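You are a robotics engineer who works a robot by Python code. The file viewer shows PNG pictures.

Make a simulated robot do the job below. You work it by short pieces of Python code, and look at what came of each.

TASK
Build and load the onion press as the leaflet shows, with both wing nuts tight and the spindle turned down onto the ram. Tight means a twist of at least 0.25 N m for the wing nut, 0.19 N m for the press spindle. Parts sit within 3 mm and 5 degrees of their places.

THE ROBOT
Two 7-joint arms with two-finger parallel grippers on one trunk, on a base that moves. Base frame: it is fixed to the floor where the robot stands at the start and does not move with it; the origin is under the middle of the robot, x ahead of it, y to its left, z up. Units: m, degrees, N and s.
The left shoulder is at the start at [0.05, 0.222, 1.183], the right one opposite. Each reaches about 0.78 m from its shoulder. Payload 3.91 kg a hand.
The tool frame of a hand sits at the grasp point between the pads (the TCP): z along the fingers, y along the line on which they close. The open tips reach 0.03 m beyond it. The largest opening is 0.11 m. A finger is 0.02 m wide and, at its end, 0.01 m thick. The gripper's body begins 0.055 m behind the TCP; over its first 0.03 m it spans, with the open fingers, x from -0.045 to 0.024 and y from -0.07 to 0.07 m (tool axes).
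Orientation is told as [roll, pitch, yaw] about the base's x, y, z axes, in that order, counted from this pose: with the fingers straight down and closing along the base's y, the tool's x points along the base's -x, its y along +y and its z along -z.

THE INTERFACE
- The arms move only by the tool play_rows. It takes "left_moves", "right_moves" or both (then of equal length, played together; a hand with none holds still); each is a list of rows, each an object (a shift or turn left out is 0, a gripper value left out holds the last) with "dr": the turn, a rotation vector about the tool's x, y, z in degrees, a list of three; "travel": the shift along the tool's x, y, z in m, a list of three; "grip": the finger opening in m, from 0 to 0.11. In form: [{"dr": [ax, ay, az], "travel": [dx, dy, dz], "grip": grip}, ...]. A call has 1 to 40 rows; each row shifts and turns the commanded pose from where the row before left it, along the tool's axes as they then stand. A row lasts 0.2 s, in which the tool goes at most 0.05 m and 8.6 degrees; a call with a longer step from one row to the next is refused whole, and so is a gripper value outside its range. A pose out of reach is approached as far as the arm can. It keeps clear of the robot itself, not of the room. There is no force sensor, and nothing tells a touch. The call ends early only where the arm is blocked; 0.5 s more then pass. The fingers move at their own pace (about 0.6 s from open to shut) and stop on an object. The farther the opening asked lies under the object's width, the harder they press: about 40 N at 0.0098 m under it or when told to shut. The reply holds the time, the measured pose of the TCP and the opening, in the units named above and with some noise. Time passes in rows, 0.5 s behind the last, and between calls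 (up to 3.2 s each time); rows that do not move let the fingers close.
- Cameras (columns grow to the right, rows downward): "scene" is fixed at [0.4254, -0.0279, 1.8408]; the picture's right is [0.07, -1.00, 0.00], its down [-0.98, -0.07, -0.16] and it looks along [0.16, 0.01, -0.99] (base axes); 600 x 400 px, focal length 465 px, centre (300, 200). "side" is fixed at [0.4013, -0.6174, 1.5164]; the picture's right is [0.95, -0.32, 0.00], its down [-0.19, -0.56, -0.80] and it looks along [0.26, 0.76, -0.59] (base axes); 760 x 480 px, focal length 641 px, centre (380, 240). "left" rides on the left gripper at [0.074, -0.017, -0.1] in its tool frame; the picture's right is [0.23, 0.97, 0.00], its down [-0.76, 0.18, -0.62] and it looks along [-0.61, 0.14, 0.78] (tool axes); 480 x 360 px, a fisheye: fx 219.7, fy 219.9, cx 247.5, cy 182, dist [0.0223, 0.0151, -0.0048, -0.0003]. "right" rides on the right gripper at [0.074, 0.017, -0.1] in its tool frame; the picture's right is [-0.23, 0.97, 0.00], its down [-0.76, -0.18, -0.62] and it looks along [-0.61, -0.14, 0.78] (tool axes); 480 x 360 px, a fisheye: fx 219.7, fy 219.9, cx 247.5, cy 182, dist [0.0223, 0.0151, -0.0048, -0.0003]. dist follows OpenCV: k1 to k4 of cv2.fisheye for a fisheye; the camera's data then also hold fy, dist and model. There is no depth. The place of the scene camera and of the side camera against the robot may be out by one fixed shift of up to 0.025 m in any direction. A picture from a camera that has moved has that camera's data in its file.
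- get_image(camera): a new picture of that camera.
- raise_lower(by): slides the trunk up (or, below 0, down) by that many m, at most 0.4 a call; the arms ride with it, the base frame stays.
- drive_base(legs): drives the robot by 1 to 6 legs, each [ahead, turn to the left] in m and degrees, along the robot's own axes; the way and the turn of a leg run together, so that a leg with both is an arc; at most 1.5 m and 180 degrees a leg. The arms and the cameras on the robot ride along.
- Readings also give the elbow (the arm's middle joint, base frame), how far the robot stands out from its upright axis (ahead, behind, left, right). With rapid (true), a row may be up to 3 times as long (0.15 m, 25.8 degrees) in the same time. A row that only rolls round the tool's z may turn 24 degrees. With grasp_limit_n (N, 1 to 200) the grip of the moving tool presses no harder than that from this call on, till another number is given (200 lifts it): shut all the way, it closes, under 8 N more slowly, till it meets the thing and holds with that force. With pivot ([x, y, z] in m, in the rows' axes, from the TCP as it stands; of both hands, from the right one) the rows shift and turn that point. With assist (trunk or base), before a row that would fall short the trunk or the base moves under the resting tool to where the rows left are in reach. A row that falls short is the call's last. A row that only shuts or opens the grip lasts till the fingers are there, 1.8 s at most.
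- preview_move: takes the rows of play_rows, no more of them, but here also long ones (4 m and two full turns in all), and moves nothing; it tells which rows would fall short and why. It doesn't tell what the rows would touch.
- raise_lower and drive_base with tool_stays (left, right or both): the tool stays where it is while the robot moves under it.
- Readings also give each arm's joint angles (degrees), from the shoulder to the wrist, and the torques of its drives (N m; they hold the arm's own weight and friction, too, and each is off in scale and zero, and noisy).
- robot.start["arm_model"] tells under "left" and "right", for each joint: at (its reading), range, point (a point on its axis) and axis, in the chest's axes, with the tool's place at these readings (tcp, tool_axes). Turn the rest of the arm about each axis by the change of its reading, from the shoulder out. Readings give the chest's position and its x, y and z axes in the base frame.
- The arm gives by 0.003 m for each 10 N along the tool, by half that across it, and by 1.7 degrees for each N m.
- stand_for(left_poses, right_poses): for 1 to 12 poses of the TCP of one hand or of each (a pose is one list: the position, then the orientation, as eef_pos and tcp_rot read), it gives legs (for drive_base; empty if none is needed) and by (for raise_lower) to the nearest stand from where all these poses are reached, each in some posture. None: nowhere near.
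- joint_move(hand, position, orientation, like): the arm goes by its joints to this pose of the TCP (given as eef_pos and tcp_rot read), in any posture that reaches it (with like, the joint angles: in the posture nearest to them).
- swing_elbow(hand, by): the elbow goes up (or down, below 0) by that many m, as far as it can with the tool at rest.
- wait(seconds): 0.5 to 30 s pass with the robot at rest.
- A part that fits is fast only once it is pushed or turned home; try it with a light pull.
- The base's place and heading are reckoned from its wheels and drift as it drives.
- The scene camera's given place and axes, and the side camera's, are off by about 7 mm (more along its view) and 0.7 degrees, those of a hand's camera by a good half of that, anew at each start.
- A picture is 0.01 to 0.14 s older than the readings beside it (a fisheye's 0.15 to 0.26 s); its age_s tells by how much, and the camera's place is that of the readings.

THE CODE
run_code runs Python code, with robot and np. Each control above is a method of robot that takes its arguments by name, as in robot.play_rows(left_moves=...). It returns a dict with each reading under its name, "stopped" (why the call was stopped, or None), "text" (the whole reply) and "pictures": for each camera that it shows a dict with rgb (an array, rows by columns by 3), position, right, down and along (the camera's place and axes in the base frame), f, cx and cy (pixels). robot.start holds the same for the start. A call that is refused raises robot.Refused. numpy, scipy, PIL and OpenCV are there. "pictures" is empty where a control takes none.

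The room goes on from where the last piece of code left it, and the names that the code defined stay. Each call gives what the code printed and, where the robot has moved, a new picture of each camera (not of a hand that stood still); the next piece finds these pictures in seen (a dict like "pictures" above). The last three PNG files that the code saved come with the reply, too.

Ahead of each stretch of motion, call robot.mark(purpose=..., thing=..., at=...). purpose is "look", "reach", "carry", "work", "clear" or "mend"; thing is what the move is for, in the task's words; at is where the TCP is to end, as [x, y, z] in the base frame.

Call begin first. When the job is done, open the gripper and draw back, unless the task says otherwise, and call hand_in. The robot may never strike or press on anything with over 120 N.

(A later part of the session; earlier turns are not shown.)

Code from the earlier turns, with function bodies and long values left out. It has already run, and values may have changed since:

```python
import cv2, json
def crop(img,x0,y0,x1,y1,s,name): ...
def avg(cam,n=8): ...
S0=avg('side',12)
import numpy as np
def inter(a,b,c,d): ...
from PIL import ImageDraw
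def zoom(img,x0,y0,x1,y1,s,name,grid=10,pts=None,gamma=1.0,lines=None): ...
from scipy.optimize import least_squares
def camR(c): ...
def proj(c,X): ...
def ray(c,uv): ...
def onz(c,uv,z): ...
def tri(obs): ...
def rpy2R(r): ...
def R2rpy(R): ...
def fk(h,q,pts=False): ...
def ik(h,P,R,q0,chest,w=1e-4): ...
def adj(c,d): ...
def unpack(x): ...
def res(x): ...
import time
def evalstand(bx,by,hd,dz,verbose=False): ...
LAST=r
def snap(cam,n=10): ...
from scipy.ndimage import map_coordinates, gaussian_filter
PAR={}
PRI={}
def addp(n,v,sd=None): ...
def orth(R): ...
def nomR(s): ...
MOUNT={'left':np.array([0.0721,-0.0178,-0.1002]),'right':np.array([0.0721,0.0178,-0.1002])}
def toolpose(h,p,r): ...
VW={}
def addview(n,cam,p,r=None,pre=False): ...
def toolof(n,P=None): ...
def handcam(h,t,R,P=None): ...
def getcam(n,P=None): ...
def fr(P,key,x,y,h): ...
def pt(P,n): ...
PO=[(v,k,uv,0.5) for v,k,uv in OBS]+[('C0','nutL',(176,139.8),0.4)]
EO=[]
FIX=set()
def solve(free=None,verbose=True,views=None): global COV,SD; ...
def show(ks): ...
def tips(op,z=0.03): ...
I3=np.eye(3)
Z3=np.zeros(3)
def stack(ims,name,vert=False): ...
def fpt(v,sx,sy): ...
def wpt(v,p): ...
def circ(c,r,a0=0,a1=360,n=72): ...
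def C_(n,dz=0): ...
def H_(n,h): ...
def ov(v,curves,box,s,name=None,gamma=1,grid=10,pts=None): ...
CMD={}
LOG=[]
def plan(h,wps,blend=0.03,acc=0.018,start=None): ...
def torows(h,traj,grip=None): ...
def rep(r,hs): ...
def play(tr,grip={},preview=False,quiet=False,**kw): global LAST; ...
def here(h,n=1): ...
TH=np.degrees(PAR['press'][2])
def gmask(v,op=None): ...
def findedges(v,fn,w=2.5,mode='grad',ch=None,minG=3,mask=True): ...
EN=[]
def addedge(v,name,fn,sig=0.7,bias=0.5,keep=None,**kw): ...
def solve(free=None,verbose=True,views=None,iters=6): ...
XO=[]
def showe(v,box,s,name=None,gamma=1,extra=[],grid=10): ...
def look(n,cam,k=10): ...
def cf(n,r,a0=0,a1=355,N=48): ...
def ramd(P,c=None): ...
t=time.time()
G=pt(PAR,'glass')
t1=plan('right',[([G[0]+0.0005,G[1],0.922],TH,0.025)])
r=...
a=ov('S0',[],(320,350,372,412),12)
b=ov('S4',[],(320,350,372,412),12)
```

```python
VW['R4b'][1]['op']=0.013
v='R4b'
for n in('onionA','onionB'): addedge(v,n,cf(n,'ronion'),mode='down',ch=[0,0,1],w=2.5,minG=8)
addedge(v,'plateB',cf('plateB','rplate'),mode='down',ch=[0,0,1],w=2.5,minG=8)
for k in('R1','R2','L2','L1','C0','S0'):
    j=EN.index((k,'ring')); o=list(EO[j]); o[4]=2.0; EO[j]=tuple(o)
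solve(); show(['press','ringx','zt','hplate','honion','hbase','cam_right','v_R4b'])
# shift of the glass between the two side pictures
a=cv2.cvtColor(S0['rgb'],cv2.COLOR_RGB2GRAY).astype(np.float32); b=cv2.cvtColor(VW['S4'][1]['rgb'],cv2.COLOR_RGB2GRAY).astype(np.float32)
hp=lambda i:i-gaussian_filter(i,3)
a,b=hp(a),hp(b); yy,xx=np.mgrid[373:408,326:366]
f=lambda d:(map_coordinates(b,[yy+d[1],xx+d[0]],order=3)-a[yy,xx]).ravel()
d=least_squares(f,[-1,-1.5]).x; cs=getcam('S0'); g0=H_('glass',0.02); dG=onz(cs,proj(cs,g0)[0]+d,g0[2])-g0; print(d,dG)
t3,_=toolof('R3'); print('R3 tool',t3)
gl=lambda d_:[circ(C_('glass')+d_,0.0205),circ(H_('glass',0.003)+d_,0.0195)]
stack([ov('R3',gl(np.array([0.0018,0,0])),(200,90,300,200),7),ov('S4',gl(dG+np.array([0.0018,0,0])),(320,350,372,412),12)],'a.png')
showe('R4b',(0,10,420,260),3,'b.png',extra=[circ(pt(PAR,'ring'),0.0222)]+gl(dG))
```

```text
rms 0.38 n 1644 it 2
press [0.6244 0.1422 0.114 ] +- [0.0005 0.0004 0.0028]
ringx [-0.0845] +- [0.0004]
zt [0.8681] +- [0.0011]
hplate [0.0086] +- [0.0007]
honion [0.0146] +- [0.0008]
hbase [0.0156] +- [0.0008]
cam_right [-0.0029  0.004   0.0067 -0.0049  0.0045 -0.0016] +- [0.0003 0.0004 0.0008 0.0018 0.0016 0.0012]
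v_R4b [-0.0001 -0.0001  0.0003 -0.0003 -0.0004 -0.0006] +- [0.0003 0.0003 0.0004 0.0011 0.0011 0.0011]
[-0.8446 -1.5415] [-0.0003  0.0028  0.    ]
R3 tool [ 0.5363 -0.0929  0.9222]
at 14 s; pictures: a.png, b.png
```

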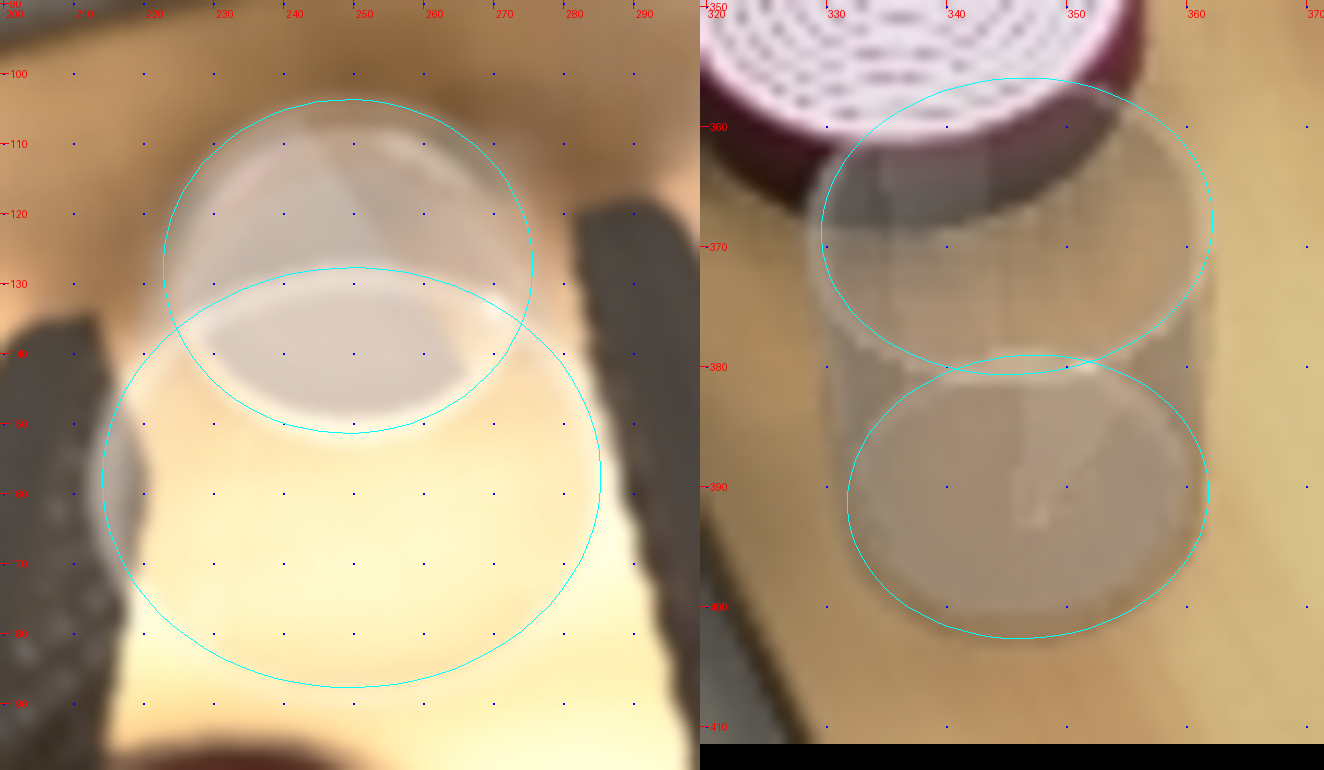

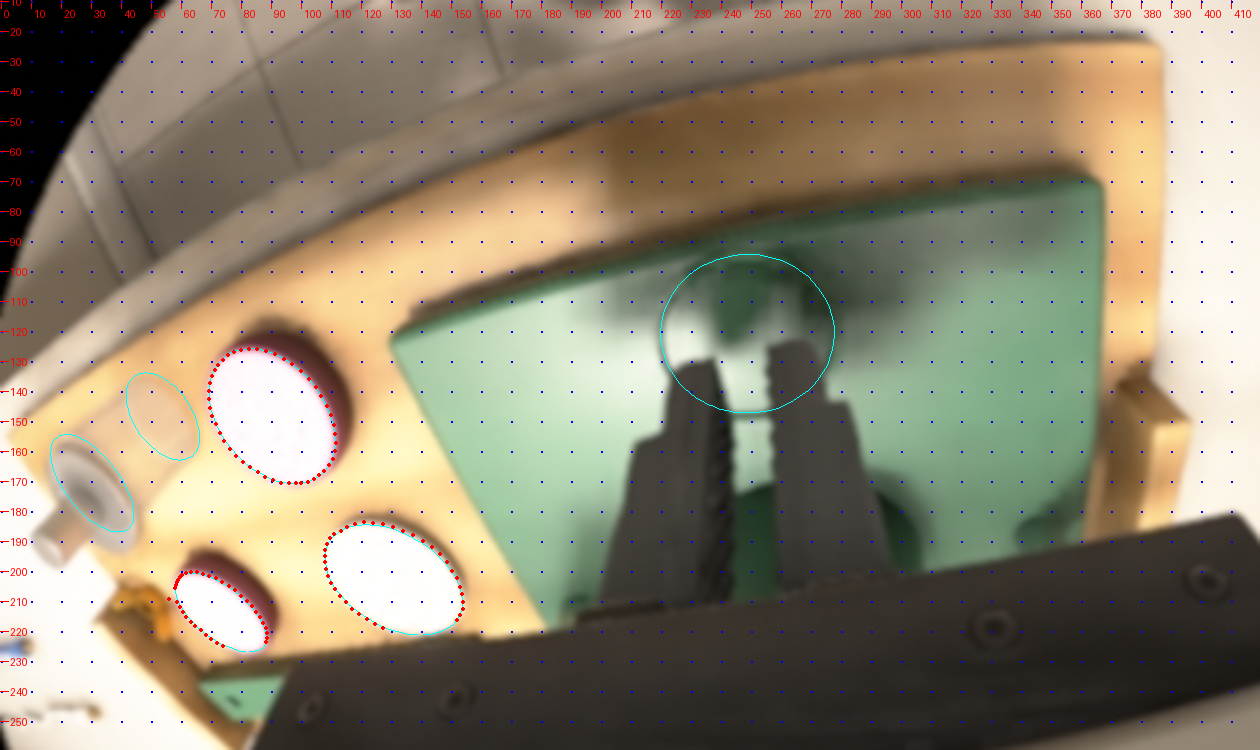

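```python
G2=pt(PAR,'glass')+dG+[0.001,0,0]
robot.mark(purpose='mend',thing='glass',at=[float(G2[0]),float(G2[1]),0.92])
def hold_row(h,g,**kw):
    global LAST
    r=robot.play_rows(**{h+'_moves':[{'grip':float(g)}]},**kw); LAST=r; LOG.append((r,{k:(CMD[k][0].copy(),CMD[k][1].copy()) for k in CMD})); rep(r,[h]); return r
t1=plan('right',[([G2[0],0.09,0.975],TH,0.045),([G2[0],G2[1],0.975],TH,0.045),([G2[0],G2[1],0.92],TH,0.025)],blend=0.025)
r=play({'right':t1},{'right':0.066},grasp_limit_n=200)
look('R5a','right',6)
r=hold_row('right',0.035)
look('R5','right')
t5,_=toolof('R5'); print(t5)
gl2=lambda c,z:[circ([c[0],c[1],z+0.044],0.0212),circ([c[0],c[1],z],0.02)]
stack([ov('R5a',gl2(G2,0.871),(200,90,300,200),7),ov('R5',gl2(G2,0.871),(200,90,300,200),7)],'a.png')
```

```text
right t 16.2 pos [ 0.5359 -0.0901  0.9206] err [-1.3237  0.4158  0.6   ] rot [-0.1, 0.0, 6.5] cmdyaw 6.5 open 0.0655 
   q [74.4, 44.5, -89.5, 123.8, -105.0, 87.6, -100.9] tau [10.73, 0.74, 5.32, 1.39, 0.2, -0.02, -0.01]
right t 16.8 pos [ 0.5376 -0.091   0.9209] err [ 0.3763 -0.4842  0.9   ] rot [-0.1, 0.0, 6.5] cmdyaw 6.5 open 0.0422 
   q [74.4, 44.5, -89.5, 123.6, -105.0, 87.6, -101.1] tau [10.87, 0.51, 5.28, 1.44, 0.15, -0.07, 0.03]
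[ 0.5367 -0.0909  0.921 ]
at 17 s; pictures: scene, right, side, a.png
```

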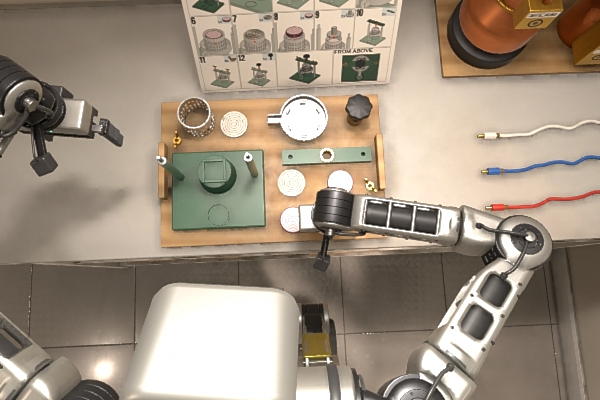

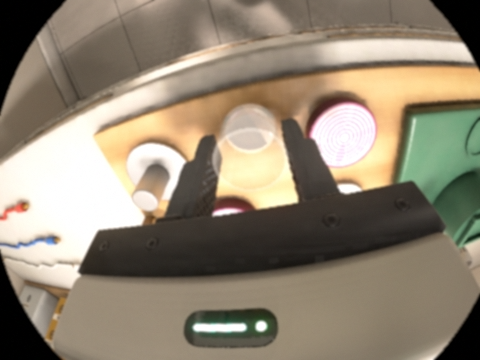

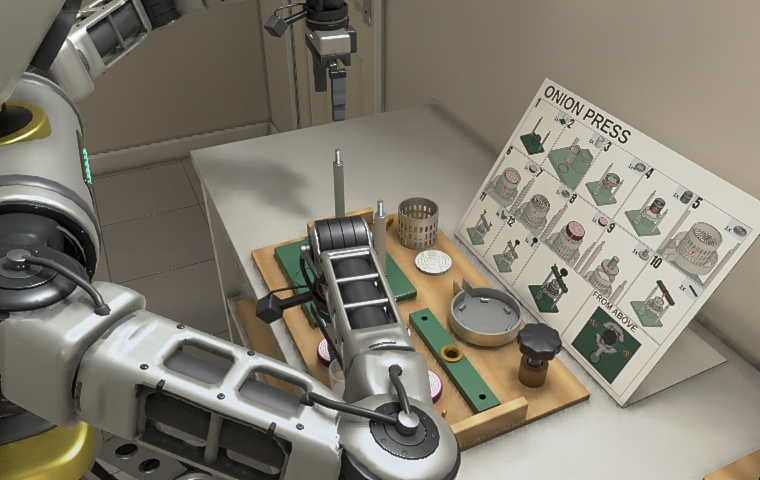

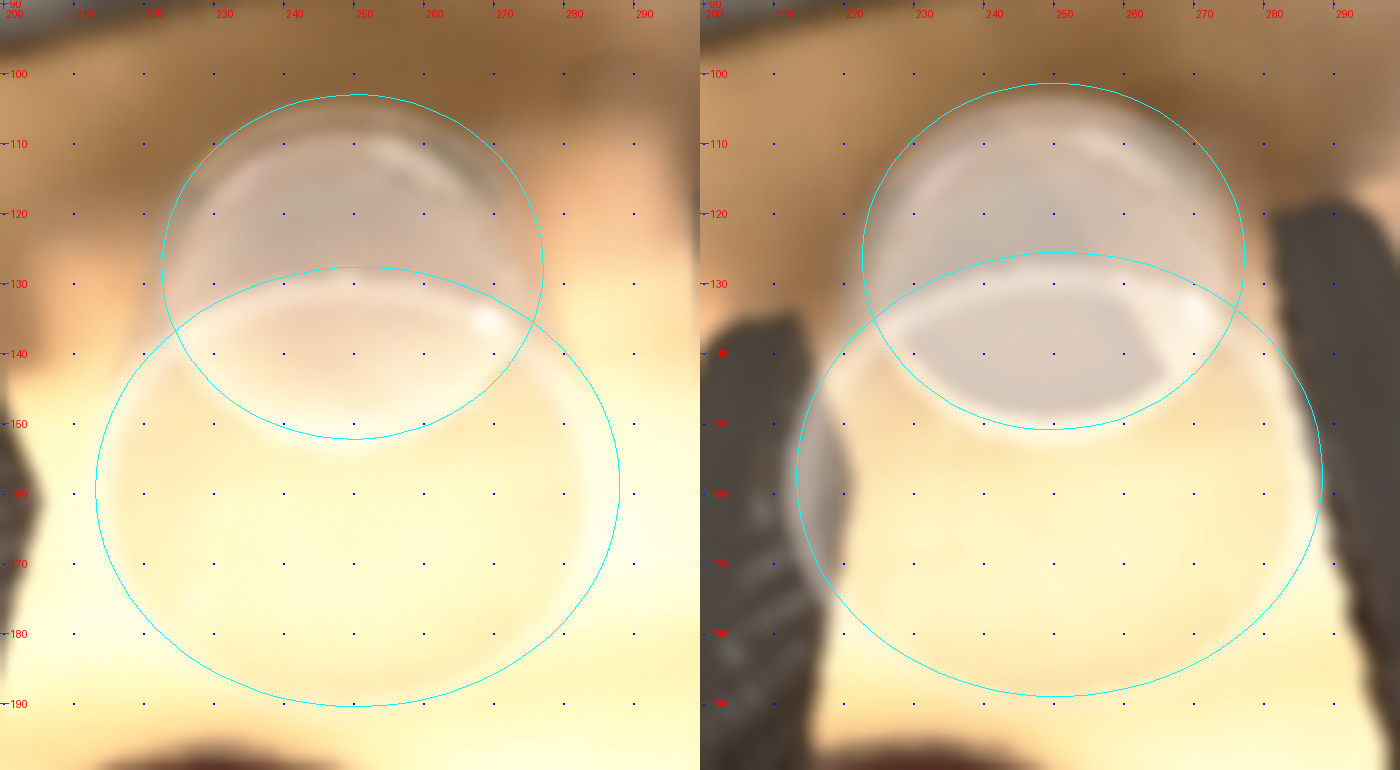

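```python
Rg=pt(PAR,'ring'); robot.mark(purpose='carry',thing='glass',at=[float(Rg[0]),float(Rg[1]),0.934])
r=play({'right':plan('right',[([G2[0],G2[1],0.955],TH,0.02)])})
look('R6','right')
t6,_=toolof('R6'); print(t6)
stack([ov('R5',gl2(G2,0.871),(200,90,300,200),7),ov('R6',gl2(G2+t6-t5,0.871+t6[2]-t5[2]),(200,90,300,200),7)],'a.png')
```

```text
right t 17.8 pos [ 0.5364 -0.0899  0.9553] err [-0.8237  0.6158  0.3   ] rot [-0.1, 0.0, 6.5] cmdyaw 6.5 open 0.0421 
   q [78.0, 44.6, -86.3, 125.1, -99.6, 91.1, -100.4] tau [10.98, 0.56, 5.33, 0.82, 0.16, -0.03, -0.06]
[ 0.5363 -0.0905  0.9555]
at 18 s; pictures: scene, right, side, a.png
```

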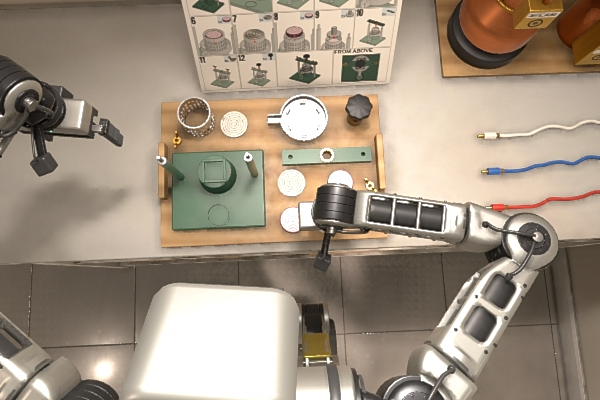

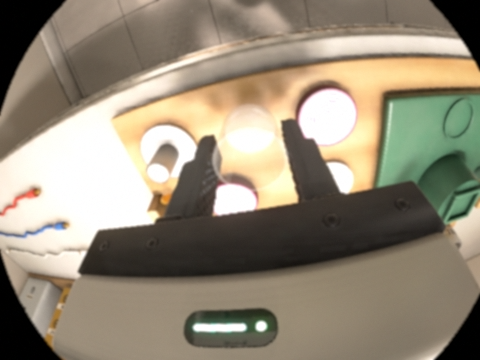

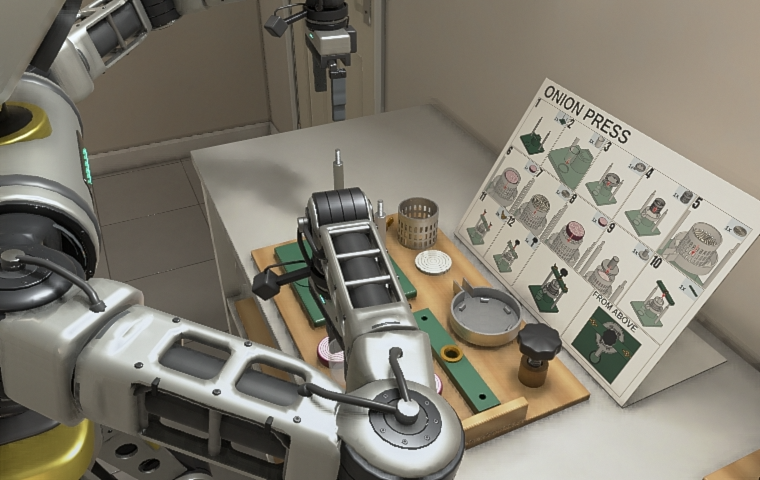

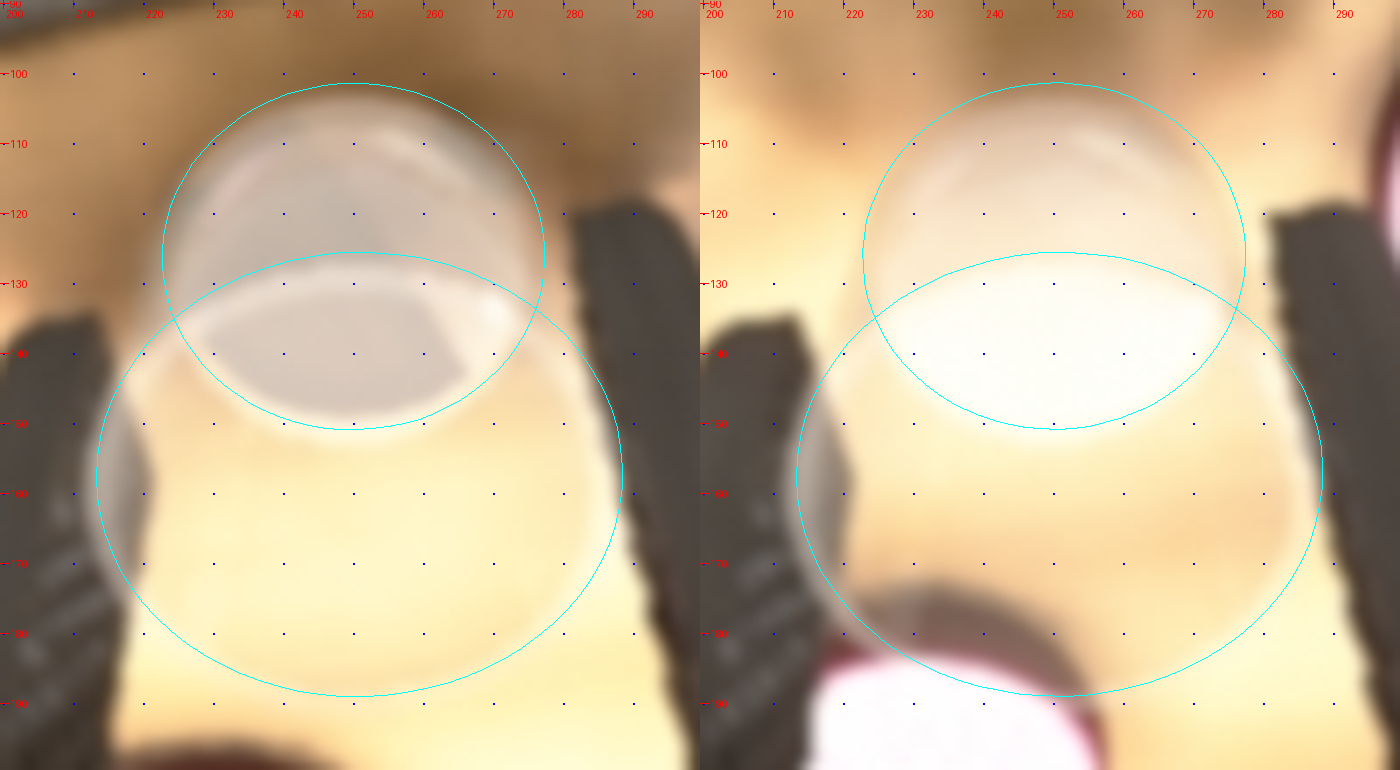

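```python
Tg=Rg[:2]-[0.0006,0.0]
r=play({'right':plan('right',[([*Tg,0.957],TH,0.04),([*Tg,0.939],TH,0.015)],blend=0.015)})
look('R7','right'); look('L7','left')
t7,_=toolof('R7'); print(t7)
g7=G2+t7-t5+[0.0008,-0.0005,0]; z7=0.871+t7[2]-t5[2]
stack([ov('R7',[],(200,85,300,200),7),ov('R7',gl2(g7,z7)+[circ(Rg,0.0222)],(200,85,300,200),7)],'a.png')
stack([ov('L7',[],(60,0,150,60),8),ov('L7',gl2(g7,z7)+[circ(Rg,0.0222)],(60,0,150,60),8)],'b.png')
```

```text
right t 20.1 pos [0.5396 0.1324 0.9396] err [-0.3152 -0.2097  0.6   ] rot [-0.1, 0.0, 6.5] cmdyaw 6.5 open 0.0421 
   q [78.1, 0.1, -88.8, 89.4, -101.8, 91.1, -91.4] tau [12.43, -0.97, 5.98, 1.78, 0.13, -0.05, -0.05]
[0.5394 0.133  0.9403]
at 20 s; pictures: scene, right, side, a.png, b.png
```

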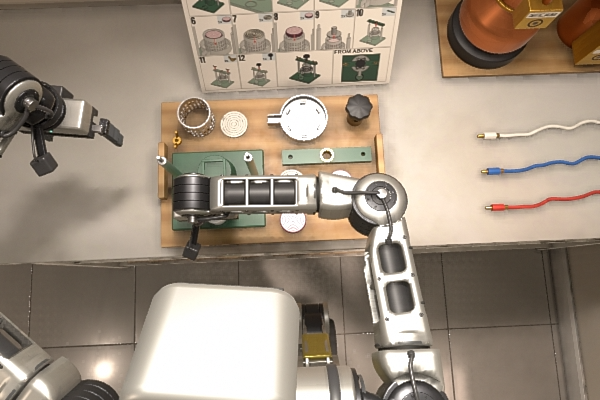

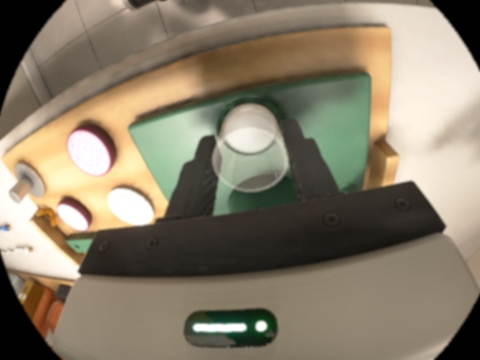

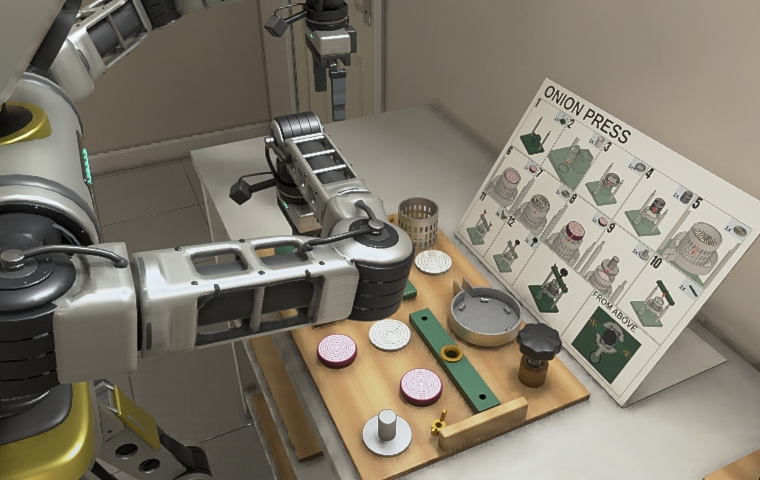

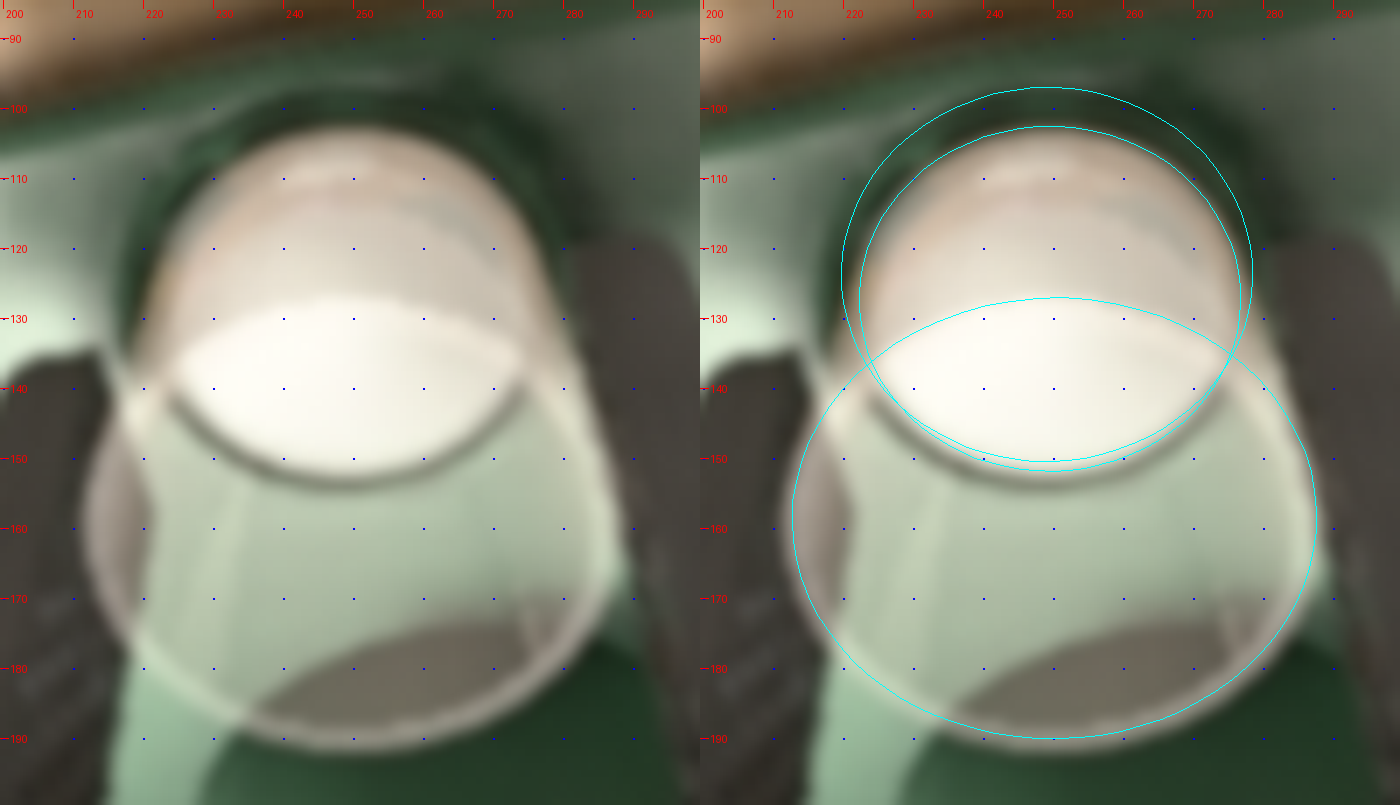

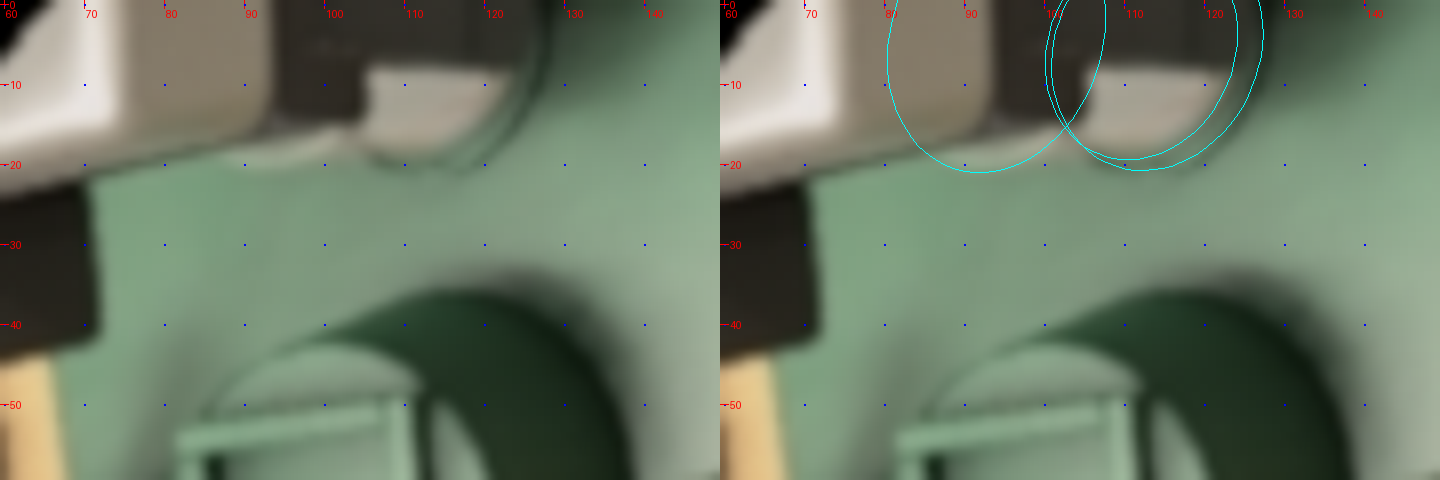

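```python
addp('panyaw',np.radians(96.5),0.1); addp('spout',[0.075,0.0075],0.005); addp('sock',[0.0175,0.0215,0.066],0.004); addp('hped',0.061,0.004); addp('rped',[0.033,0.038],0.004)
def sp(P,s,l=None):
    a=P['panyaw'][0]; L_,w=P['spout']; L_=L_ if l is None else l; return pt(P,'pan')+[np.cos(a)*L_-np.sin(a)*w*s,np.sin(a)*L_+np.cos(a)*w*s,0]
def sq(P,k=0,h=None):
    a=P['sock'][k]; h=P['sock'][2] if h is None else h; c=np.array([[1,1],[1,-1],[-1,-1],[-1,1],[1,1]])*a
    q=np.vstack([np.linspace(c[i],c[i+1],10) for i in range(4)]); return fr(P,'press',q[:,0],q[:,1],h)
def pancur(P): return [circ(pt(P,'pan'),P['rpan'][0])]+[np.linspace(sp(P,s,0.05),sp(P,s),5) for s in(-1,1)]
pc=pancur(PAR)
stack([ov('C0',pc,(260,88,335,146),9,gamma=2),ov('L2',pc,(22,98,88,160),9)],'a.png')
sc=[sq(PAR,0),sq(PAR,1),circ(fr(PAR,'press',0,0,PAR['hped'][0]),0.033)]
stack([stack([ov('C0',sc,(194,150,238,196),14),ov('S0',sc,(332,218,382,264),14)],None),stack([ov('L1',sc,(176,96,226,144),13),ov('L2',sc,(76,40,126,88),13)],None)],'b.png',True)
```

```text
at 20 s; pictures: a.png, b.png
```

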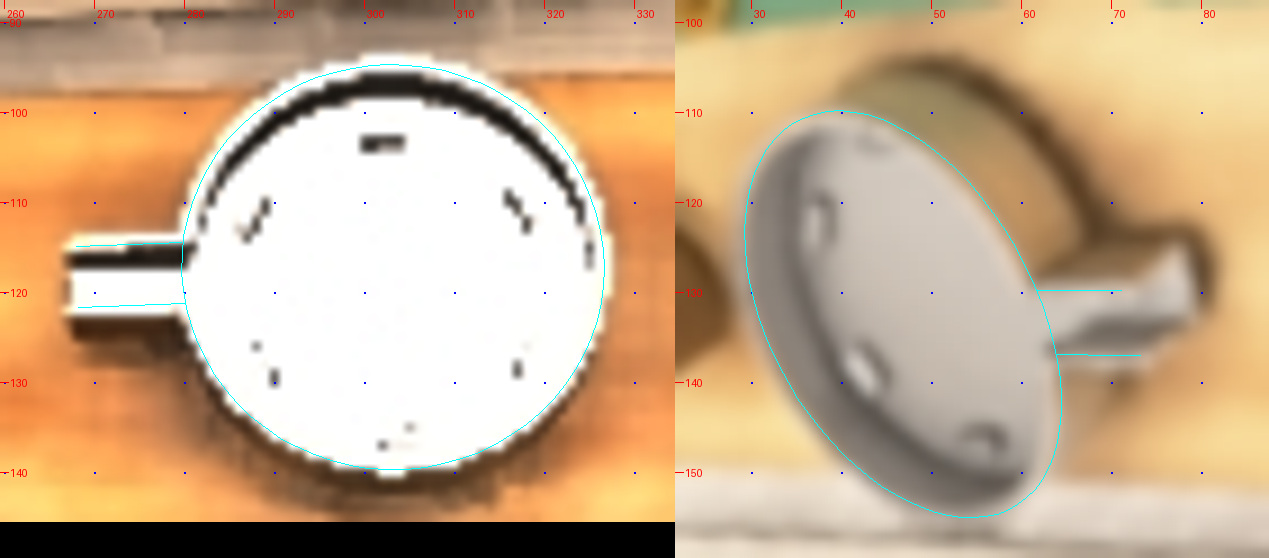

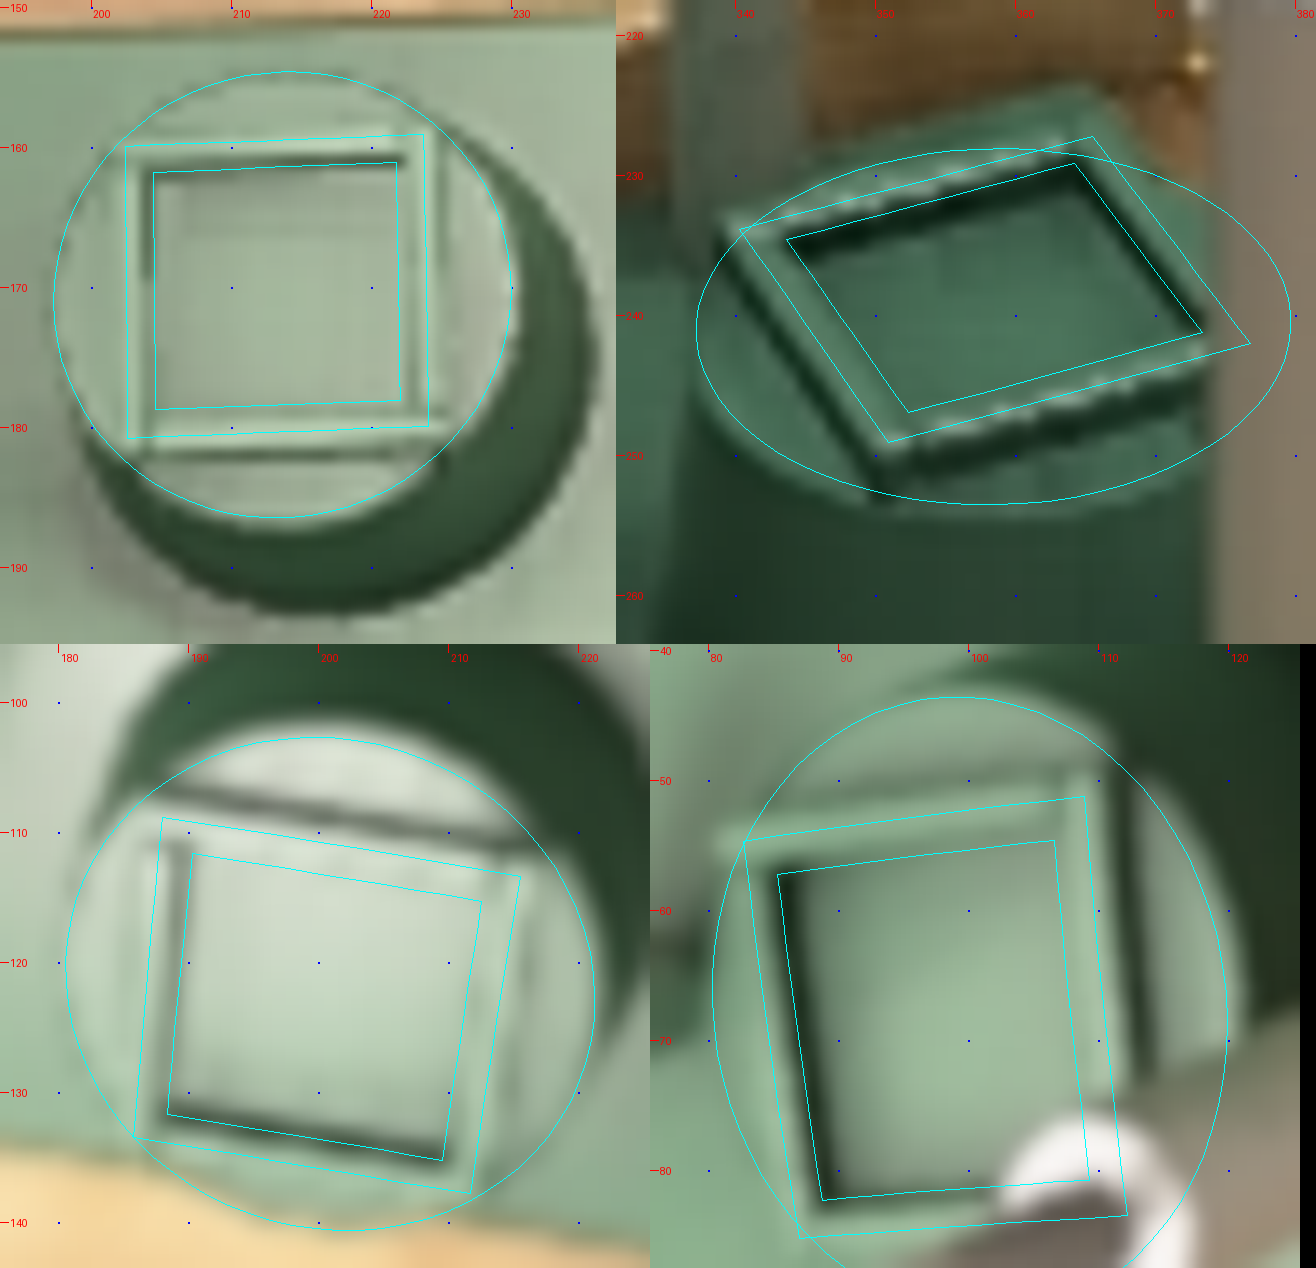

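```python
PAR['rpan'][0]=0.0512; PAR['hped'][0]=0.0595; PAR['sock'][:]=[0.0185,0.0235,0.0645]; PAR['rped'][0]=0.034
for v in('C0','S0','L2','R1','L1'):
    addedge(v,'pan',cf('pan','rpan'),ch=[-0.5,0,1],mode='down',w=1.5,minG=4,keep=(lambda e:e[:,0]<116) if v=='L1' else None)
PO+= [('S0',lambda P:sp(P,1),(453.6,279.6),0.5),('S0',lambda P:sp(P,-1),(463.2,277),0.5),('C0',lambda P:sp(P,-1),(266.8,114.4),0.5),('C0',lambda P:sp(P,1),(267.2,122),0.6),('L2',lambda P:sp(P,1),(72.3,129),0.7),('L2',lambda P:sp(P,-1),(74,137.7),0.7)]
def ped(a0,a1): return lambda P,c=None:circ(fr(P,'press',0,0,P['hped'][0]),P['rped'][0],a0,a1,30)
addedge('C0','ped',ped(160,310),mode='down',w=1.5,bias=0.2); addedge('S0','ped',ped(170,290),mode='down',w=1.5,bias=0.2); addedge('L1','ped',ped(70,220),mode='down',w=1.5,bias=0.2,minG=8); addedge('L2','ped',ped(70,200),mode='down',w=1.5,bias=0.2,minG=6)
def sside(k,i):
    def f(P,c=None):
        a=P['sock'][k]; cc=np.array([[1,1],[1,-1],[-1,-1],[-1,1],[1,1]])*a; q=np.linspace(cc[i],cc[i+1],14)[2:-2]; return fr(P,'press',q[:,0],q[:,1],P['sock'][2])
    return f
def addline(v,name,fn,toward,**kw):
    # edge that gets brighter toward the given 3D point ('toward'), normal sign fixed by hand
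    c=getcam(v); uv=proj(c,fn(PAR,c)); tg=np.gradient(uv,axis=0); n=np.stack([tg[:,1],-tg[:,0]],1)
    if ((uv-uv.mean(0))*n).sum()<0: n=-n
    s=np.sign(((proj(c,toward)[0]-uv.mean(0))*n.mean(0)).sum()); addedge(v,name,fn,mode='up' if s>0 else 'down',**kw)
outp=lambda i:fr(PAR,'press',*[(1,0),(0,-1),(-1,0),(0,1)][i]*np.array(0.05),0.0645); cen=fr(PAR,'press',0,0,0.0645)
for v,sides in(('S0',[0,3]),('L1',[0,1]),('L2',[0,1]),('C0',[0])):
    for i in sides: addline(v,'sin%d'%i,sside(0,i),outp(i),w=1.5,bias=0.2,minG=5)
for v,sides in(('S0',[1,2]),('L1',[2]),('L2',[3]),('C0',[2])):
    for i in sides: addline(v,'sout%d'%i,sside(1,i),cen,w=1.5,bias=0.2,minG=5)
solve(); show(['press','ringx','zt','hbase','pan','rpan','panyaw','spout','sock','hped','rped','cam_right','cam_left'])
print(np.degrees(PAR['panyaw']),np.degrees(PAR['press'][2]))
sc=[sq(PAR,0),sq(PAR,1)]
stack([stack([showe('C0',(194,150,238,196),14,extra=sc),showe('S0',(332,218,382,264),14,extra=sc)],None),stack([showe('L1',(176,96,226,144),13,extra=sc),showe('L2',(76,40,126,88),13,extra=sc)],None)],'b.png',True)
pc=pancur(PAR)
stack([stack([showe('C0',(260,88,335,146),9,gamma=2,extra=pc),showe('L2',(22,98,88,160),9,extra=pc)],None),stack([showe('S0',(445,272,525,350),8,extra=pc),showe('R1',(270,168,340,210),9,extra=pc)],None)],'a.png',True)
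```

```text
rms 0.38 n 2045 it 3
press [0.6243 0.1423 0.1135] +- [0.0005 0.0003 0.0025]
ringx [-0.0842] +- [0.0004]
zt [0.8678] +- [0.0011]
hbase [0.0157] +- [0.0008]
pan [ 0.7629 -0.0304  0.0294] +- [0.0007 0.0005 0.0008]
rpan [0.0513] +- [0.0005]
panyaw [1.6927] +- [0.0066]
spout [0.0771 0.0085] +- [0.0006 0.0005]
sock [0.0198 0.0229 0.0653] +- [0.0004 0.0004 0.0009]
hped [0.0585] +- [0.0009]
rped [0.0332 0.038 ] +- [0.0003 0.004 ]
cam_right [-0.0029  0.004   0.0068 -0.005   0.0047 -0.0017] +- [0.0003 0.0004 0.0008 0.0017 0.0015 0.0012]
cam_left [-0.0002 -0.002  -0.001  -0.0013  0.0034  0.0063] +- [0.0003 0.0004 0.0008 0.0015 0.0015 0.0012]
[96.987] 6.501321247938632
at 20 s; pictures: b.png, a.png
```

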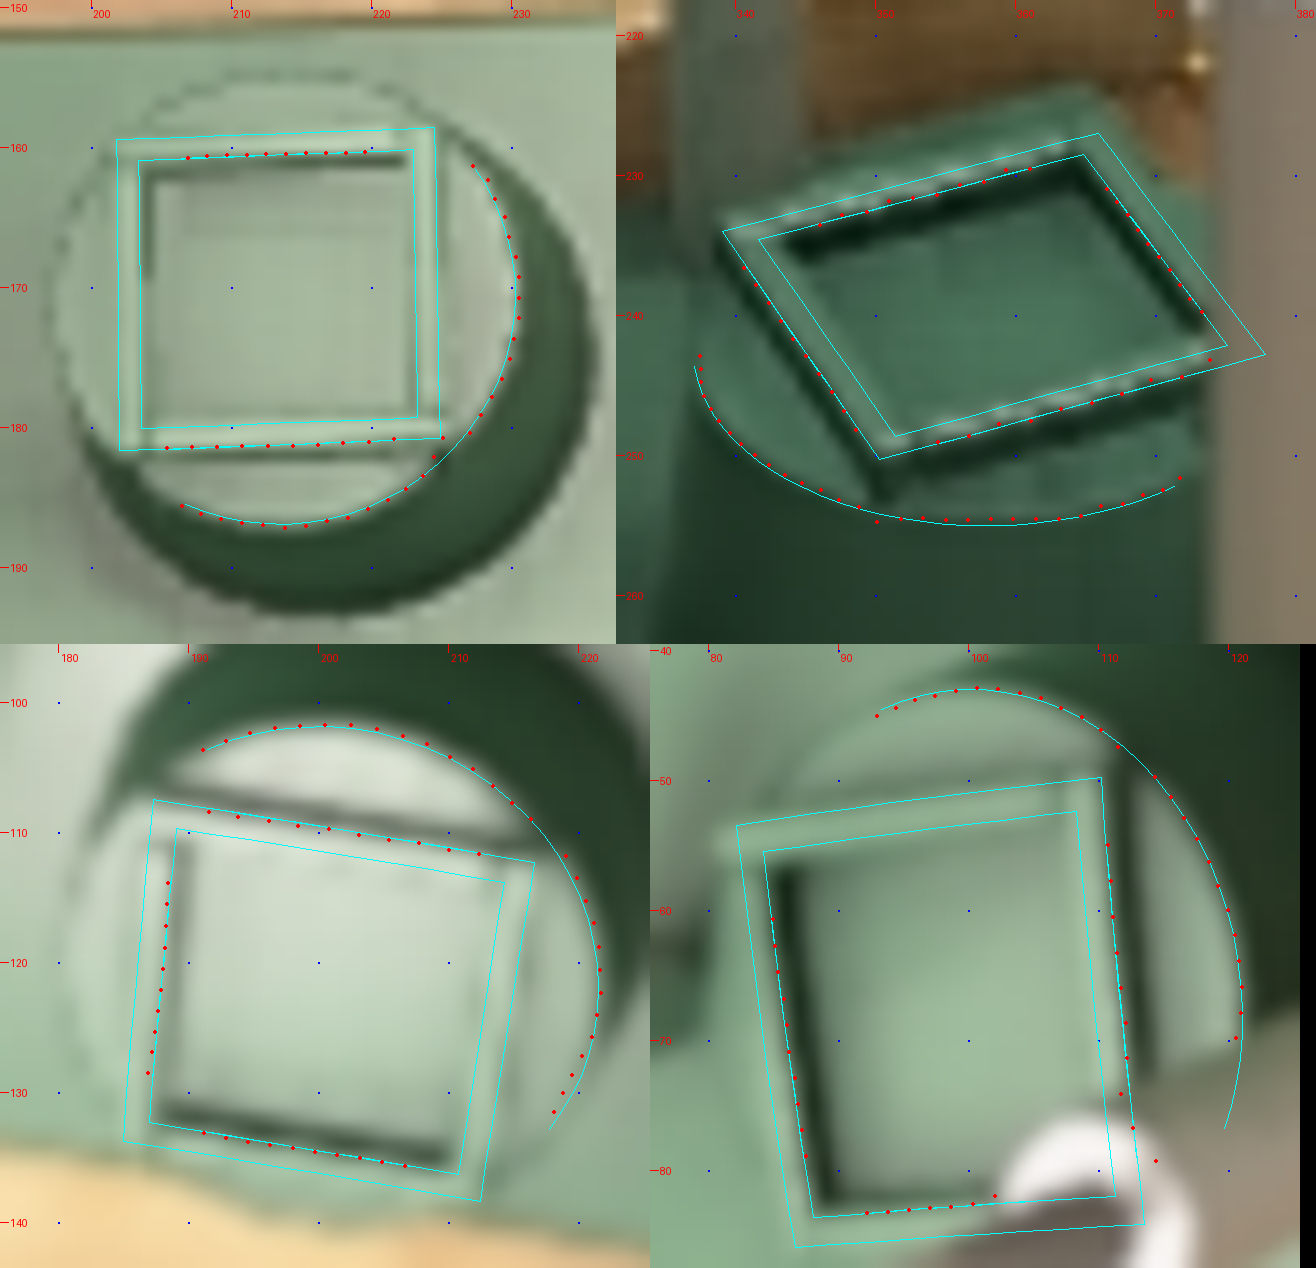

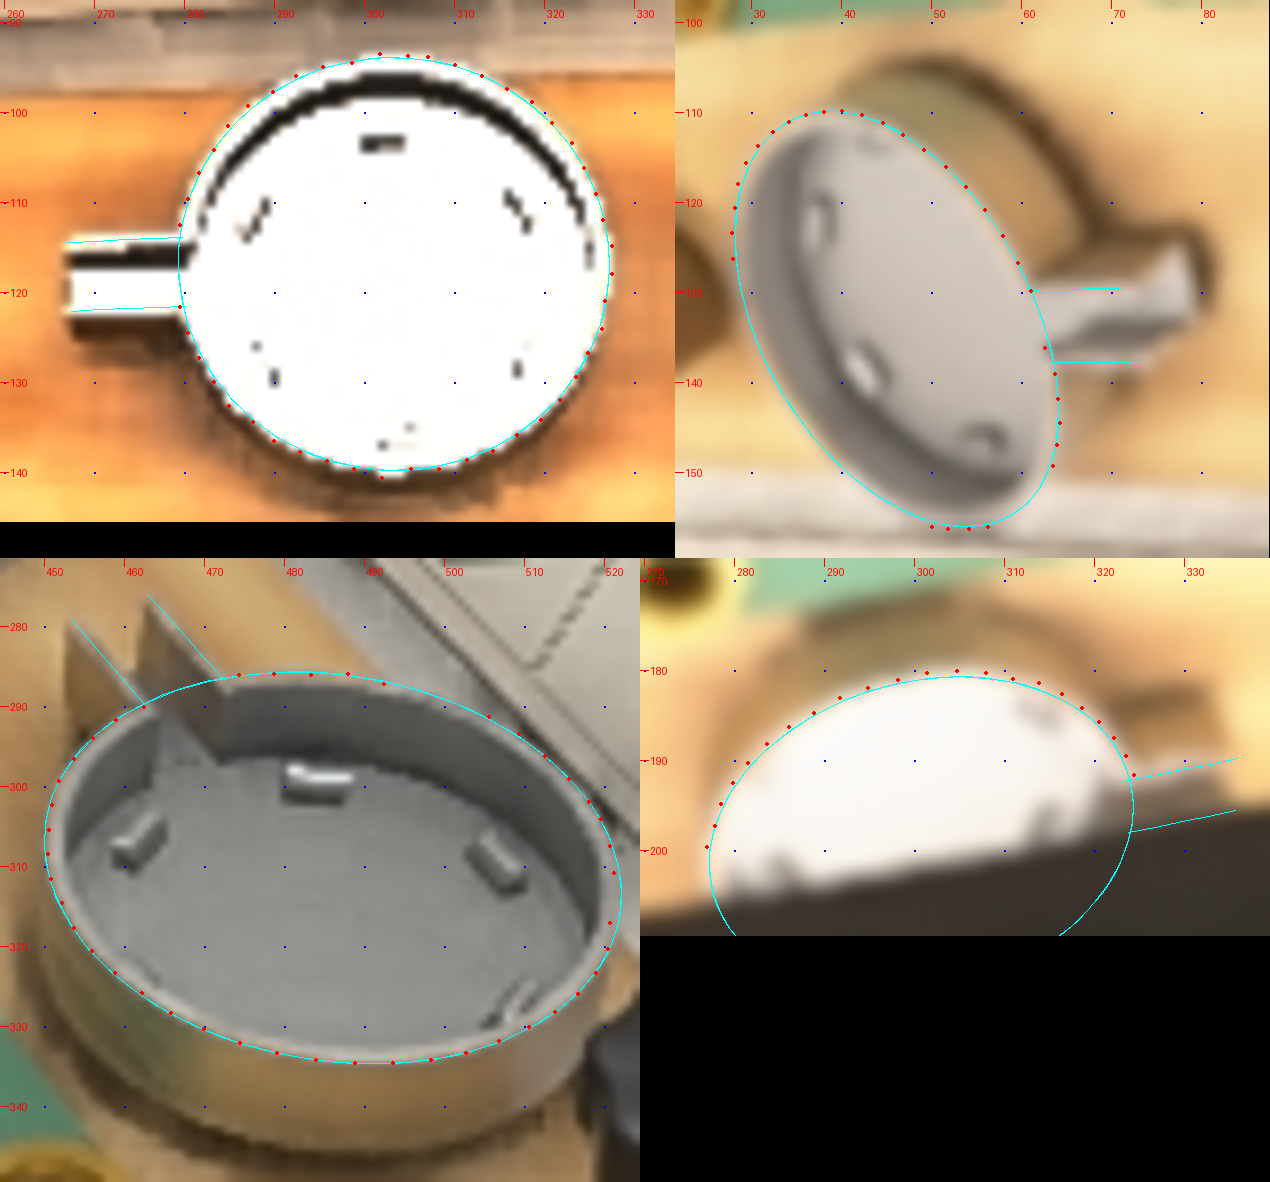

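```python
def boxpts(x0,x1,y0,y1,z0,z1,st=0.005):
    g=np.meshgrid(*[np.linspace(a,b,max(2,int(np.ceil((b-a)/st))+1)) for a,b in((x0,x1),(y0,y1),(z0,z1))],indexing='ij'); q=np.stack([k.ravel() for k in g],1)
    m=(np.isclose(q,[x0,y0,z0])|np.isclose(q,[x1,y1,z1])).any(1); return q[m]
def handpts(h,op):
    o=op/2; q=[boxpts(-.01,.01,o,o+.0105,0.005,0.03,0.004),boxpts(-.01,.01,o,o+.018,-0.055,0.008)]
    q+=[k*[1,-1,1] for k in q]
    q+=[boxpts(-.045,.024,-.075,.075,-.085,-.055,0.008),boxpts(-.055,.045,-.06,.06,-.17,-.085,0.012),boxpts(-.02,.02,-.02,.02,-.02,.02,0.008)+MOUNT[h]+[0.008,0,-0.008]]
    return np.vstack(q)
OB={}
def setob():
    g=lambda k:PAR[k][0]; z=g('zt')
    for s in 'LR': OB['post'+s]=(pt(PAR,'sh'+s),0.008); OB['stud'+s]=(pt(PAR,'stud'+s),0.004)
    OB['ped']=(fr(PAR,'press',0,0,0.065),0.039)
    for n,r_ in dict(plateA=.03,plateB=.03,onionA=.028,onionB=.028,basket=.035,pan=.052,knob=.03,ram=.011).items(): OB[n]=(pt(PAR,n),r_)
    OB['ramd']=(H_('ram',0.007),.03); OB['glass']=(pt(PAR,'ring')+[0,0,0.044],0.022)
    for i,y in enumerate(np.linspace(-0.083,0.083,15)): OB['bar%d'%i]=(fr(PAR,'barp',0,y,0.018),0.0165)
    for n in('nutL','nutR'): OB[n]=(pt(PAR,n)+[0,0,0.012],0.02)
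setob()
def clear(h,traj,op,extra=None,skip=(),n=4):
    q=handpts(h,op); 
    if extra is not None: q=np.vstack([q,extra])
    T=np.vstack([here(h),traj]); T=np.vstack([np.linspace(T[i],T[i+1],4)[1:] for i in range(len(T)-1)]); best={}
    for i,s in enumerate(T):
        W=s[:3]+q@rpy2R(s[3:]).T
        for k,(c,r_) in OB.items():
            if any(k.startswith(x) for x in skip): continue
            dr=np.hypot(W[:,0]-c[0],W[:,1]-c[1])-r_; dz=W[:,2]-c[2]
            d=np.where((dr>0)&(dz>0),np.hypot(dr,dz),np.maximum(dr,dz)).min()
            if d<best.get(k,(9,))[0]: best[k]=(round(float(d),4),i//3)
    print('clearance',sorted(best.items(),key=lambda x:x[1][0])[:n])
Pn=pt(PAR,'pan'); YP=96.7-90-45
up=plan('right',[([*Tg,0.985],TH,0.035),([0.56,-0.05,0.995],TH-15,0.047),([Pn[0],Pn[1],0.985],YP,0.047),([Pn[0],Pn[1],0.945],YP,0.025)],blend=[0.025,0.07,0.03],start=np.r_[Tg,0.9325,0,0,TH])
clear('right',up,0.11,skip=('glass',)); clear('right',plan('right',[([Pn[0],Pn[1],0.910],YP,0.02)],start=up[-1])[-1:]*1,0.11,skip=('glass','post','stud','ped')) if False else None
play({'right':np.vstack([plan('right',[([*Tg,0.9325],TH,0.005)]),up])},preview=True)
r=play({'right':plan('right',[([*Tg,0.9325],TH,0.005)])})
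look('R8','right',6)
robot.mark(purpose='clear',thing='glass',at=[float(Tg[0]),float(Tg[1]),0.985])
r=hold_row('right',0.066); look('R9','right',6)
stack([ov('R8',[circ(Rg,0.0222)],(200,85,300,200),7),ov('R9',[circ(Rg,0.0222)],(200,85,300,200),7)],'a.png')
```

```text
clearance [('studR', (0.0133, 5)), ('pan', (0.0181, 11)), ('postR', (0.0226, 5)), ('postL', (0.027, 0))]
14 rows: every row is in reach
right t 21.0 pos [0.5391 0.1334 0.9357] err [-0.8152  0.7903  3.2   ] rot [-0.1, 0.0, 6.5] cmdyaw 6.5 open 0.0421 
   q [77.8, 0.1, -89.1, 89.0, -102.0, 90.8, -91.8] tau [11.11, -1.18, 4.24, 0.56, -0.17, -0.25, 0.05]
right t 21.8 pos [0.54   0.1324 0.9324] err [ 0.0848 -0.2097 -0.1   ] rot [-0.1, 0.0, 6.5] cmdyaw 6.5 open 0.0659 
   q [77.6, 0.1, -89.4, 89.0, -102.3, 90.5, -91.7] tau [12.49, -1.34, 5.93, 0.76, 0.04, -0.21, -0.07]
at 22 s; pictures: scene, right, side, a.png
```

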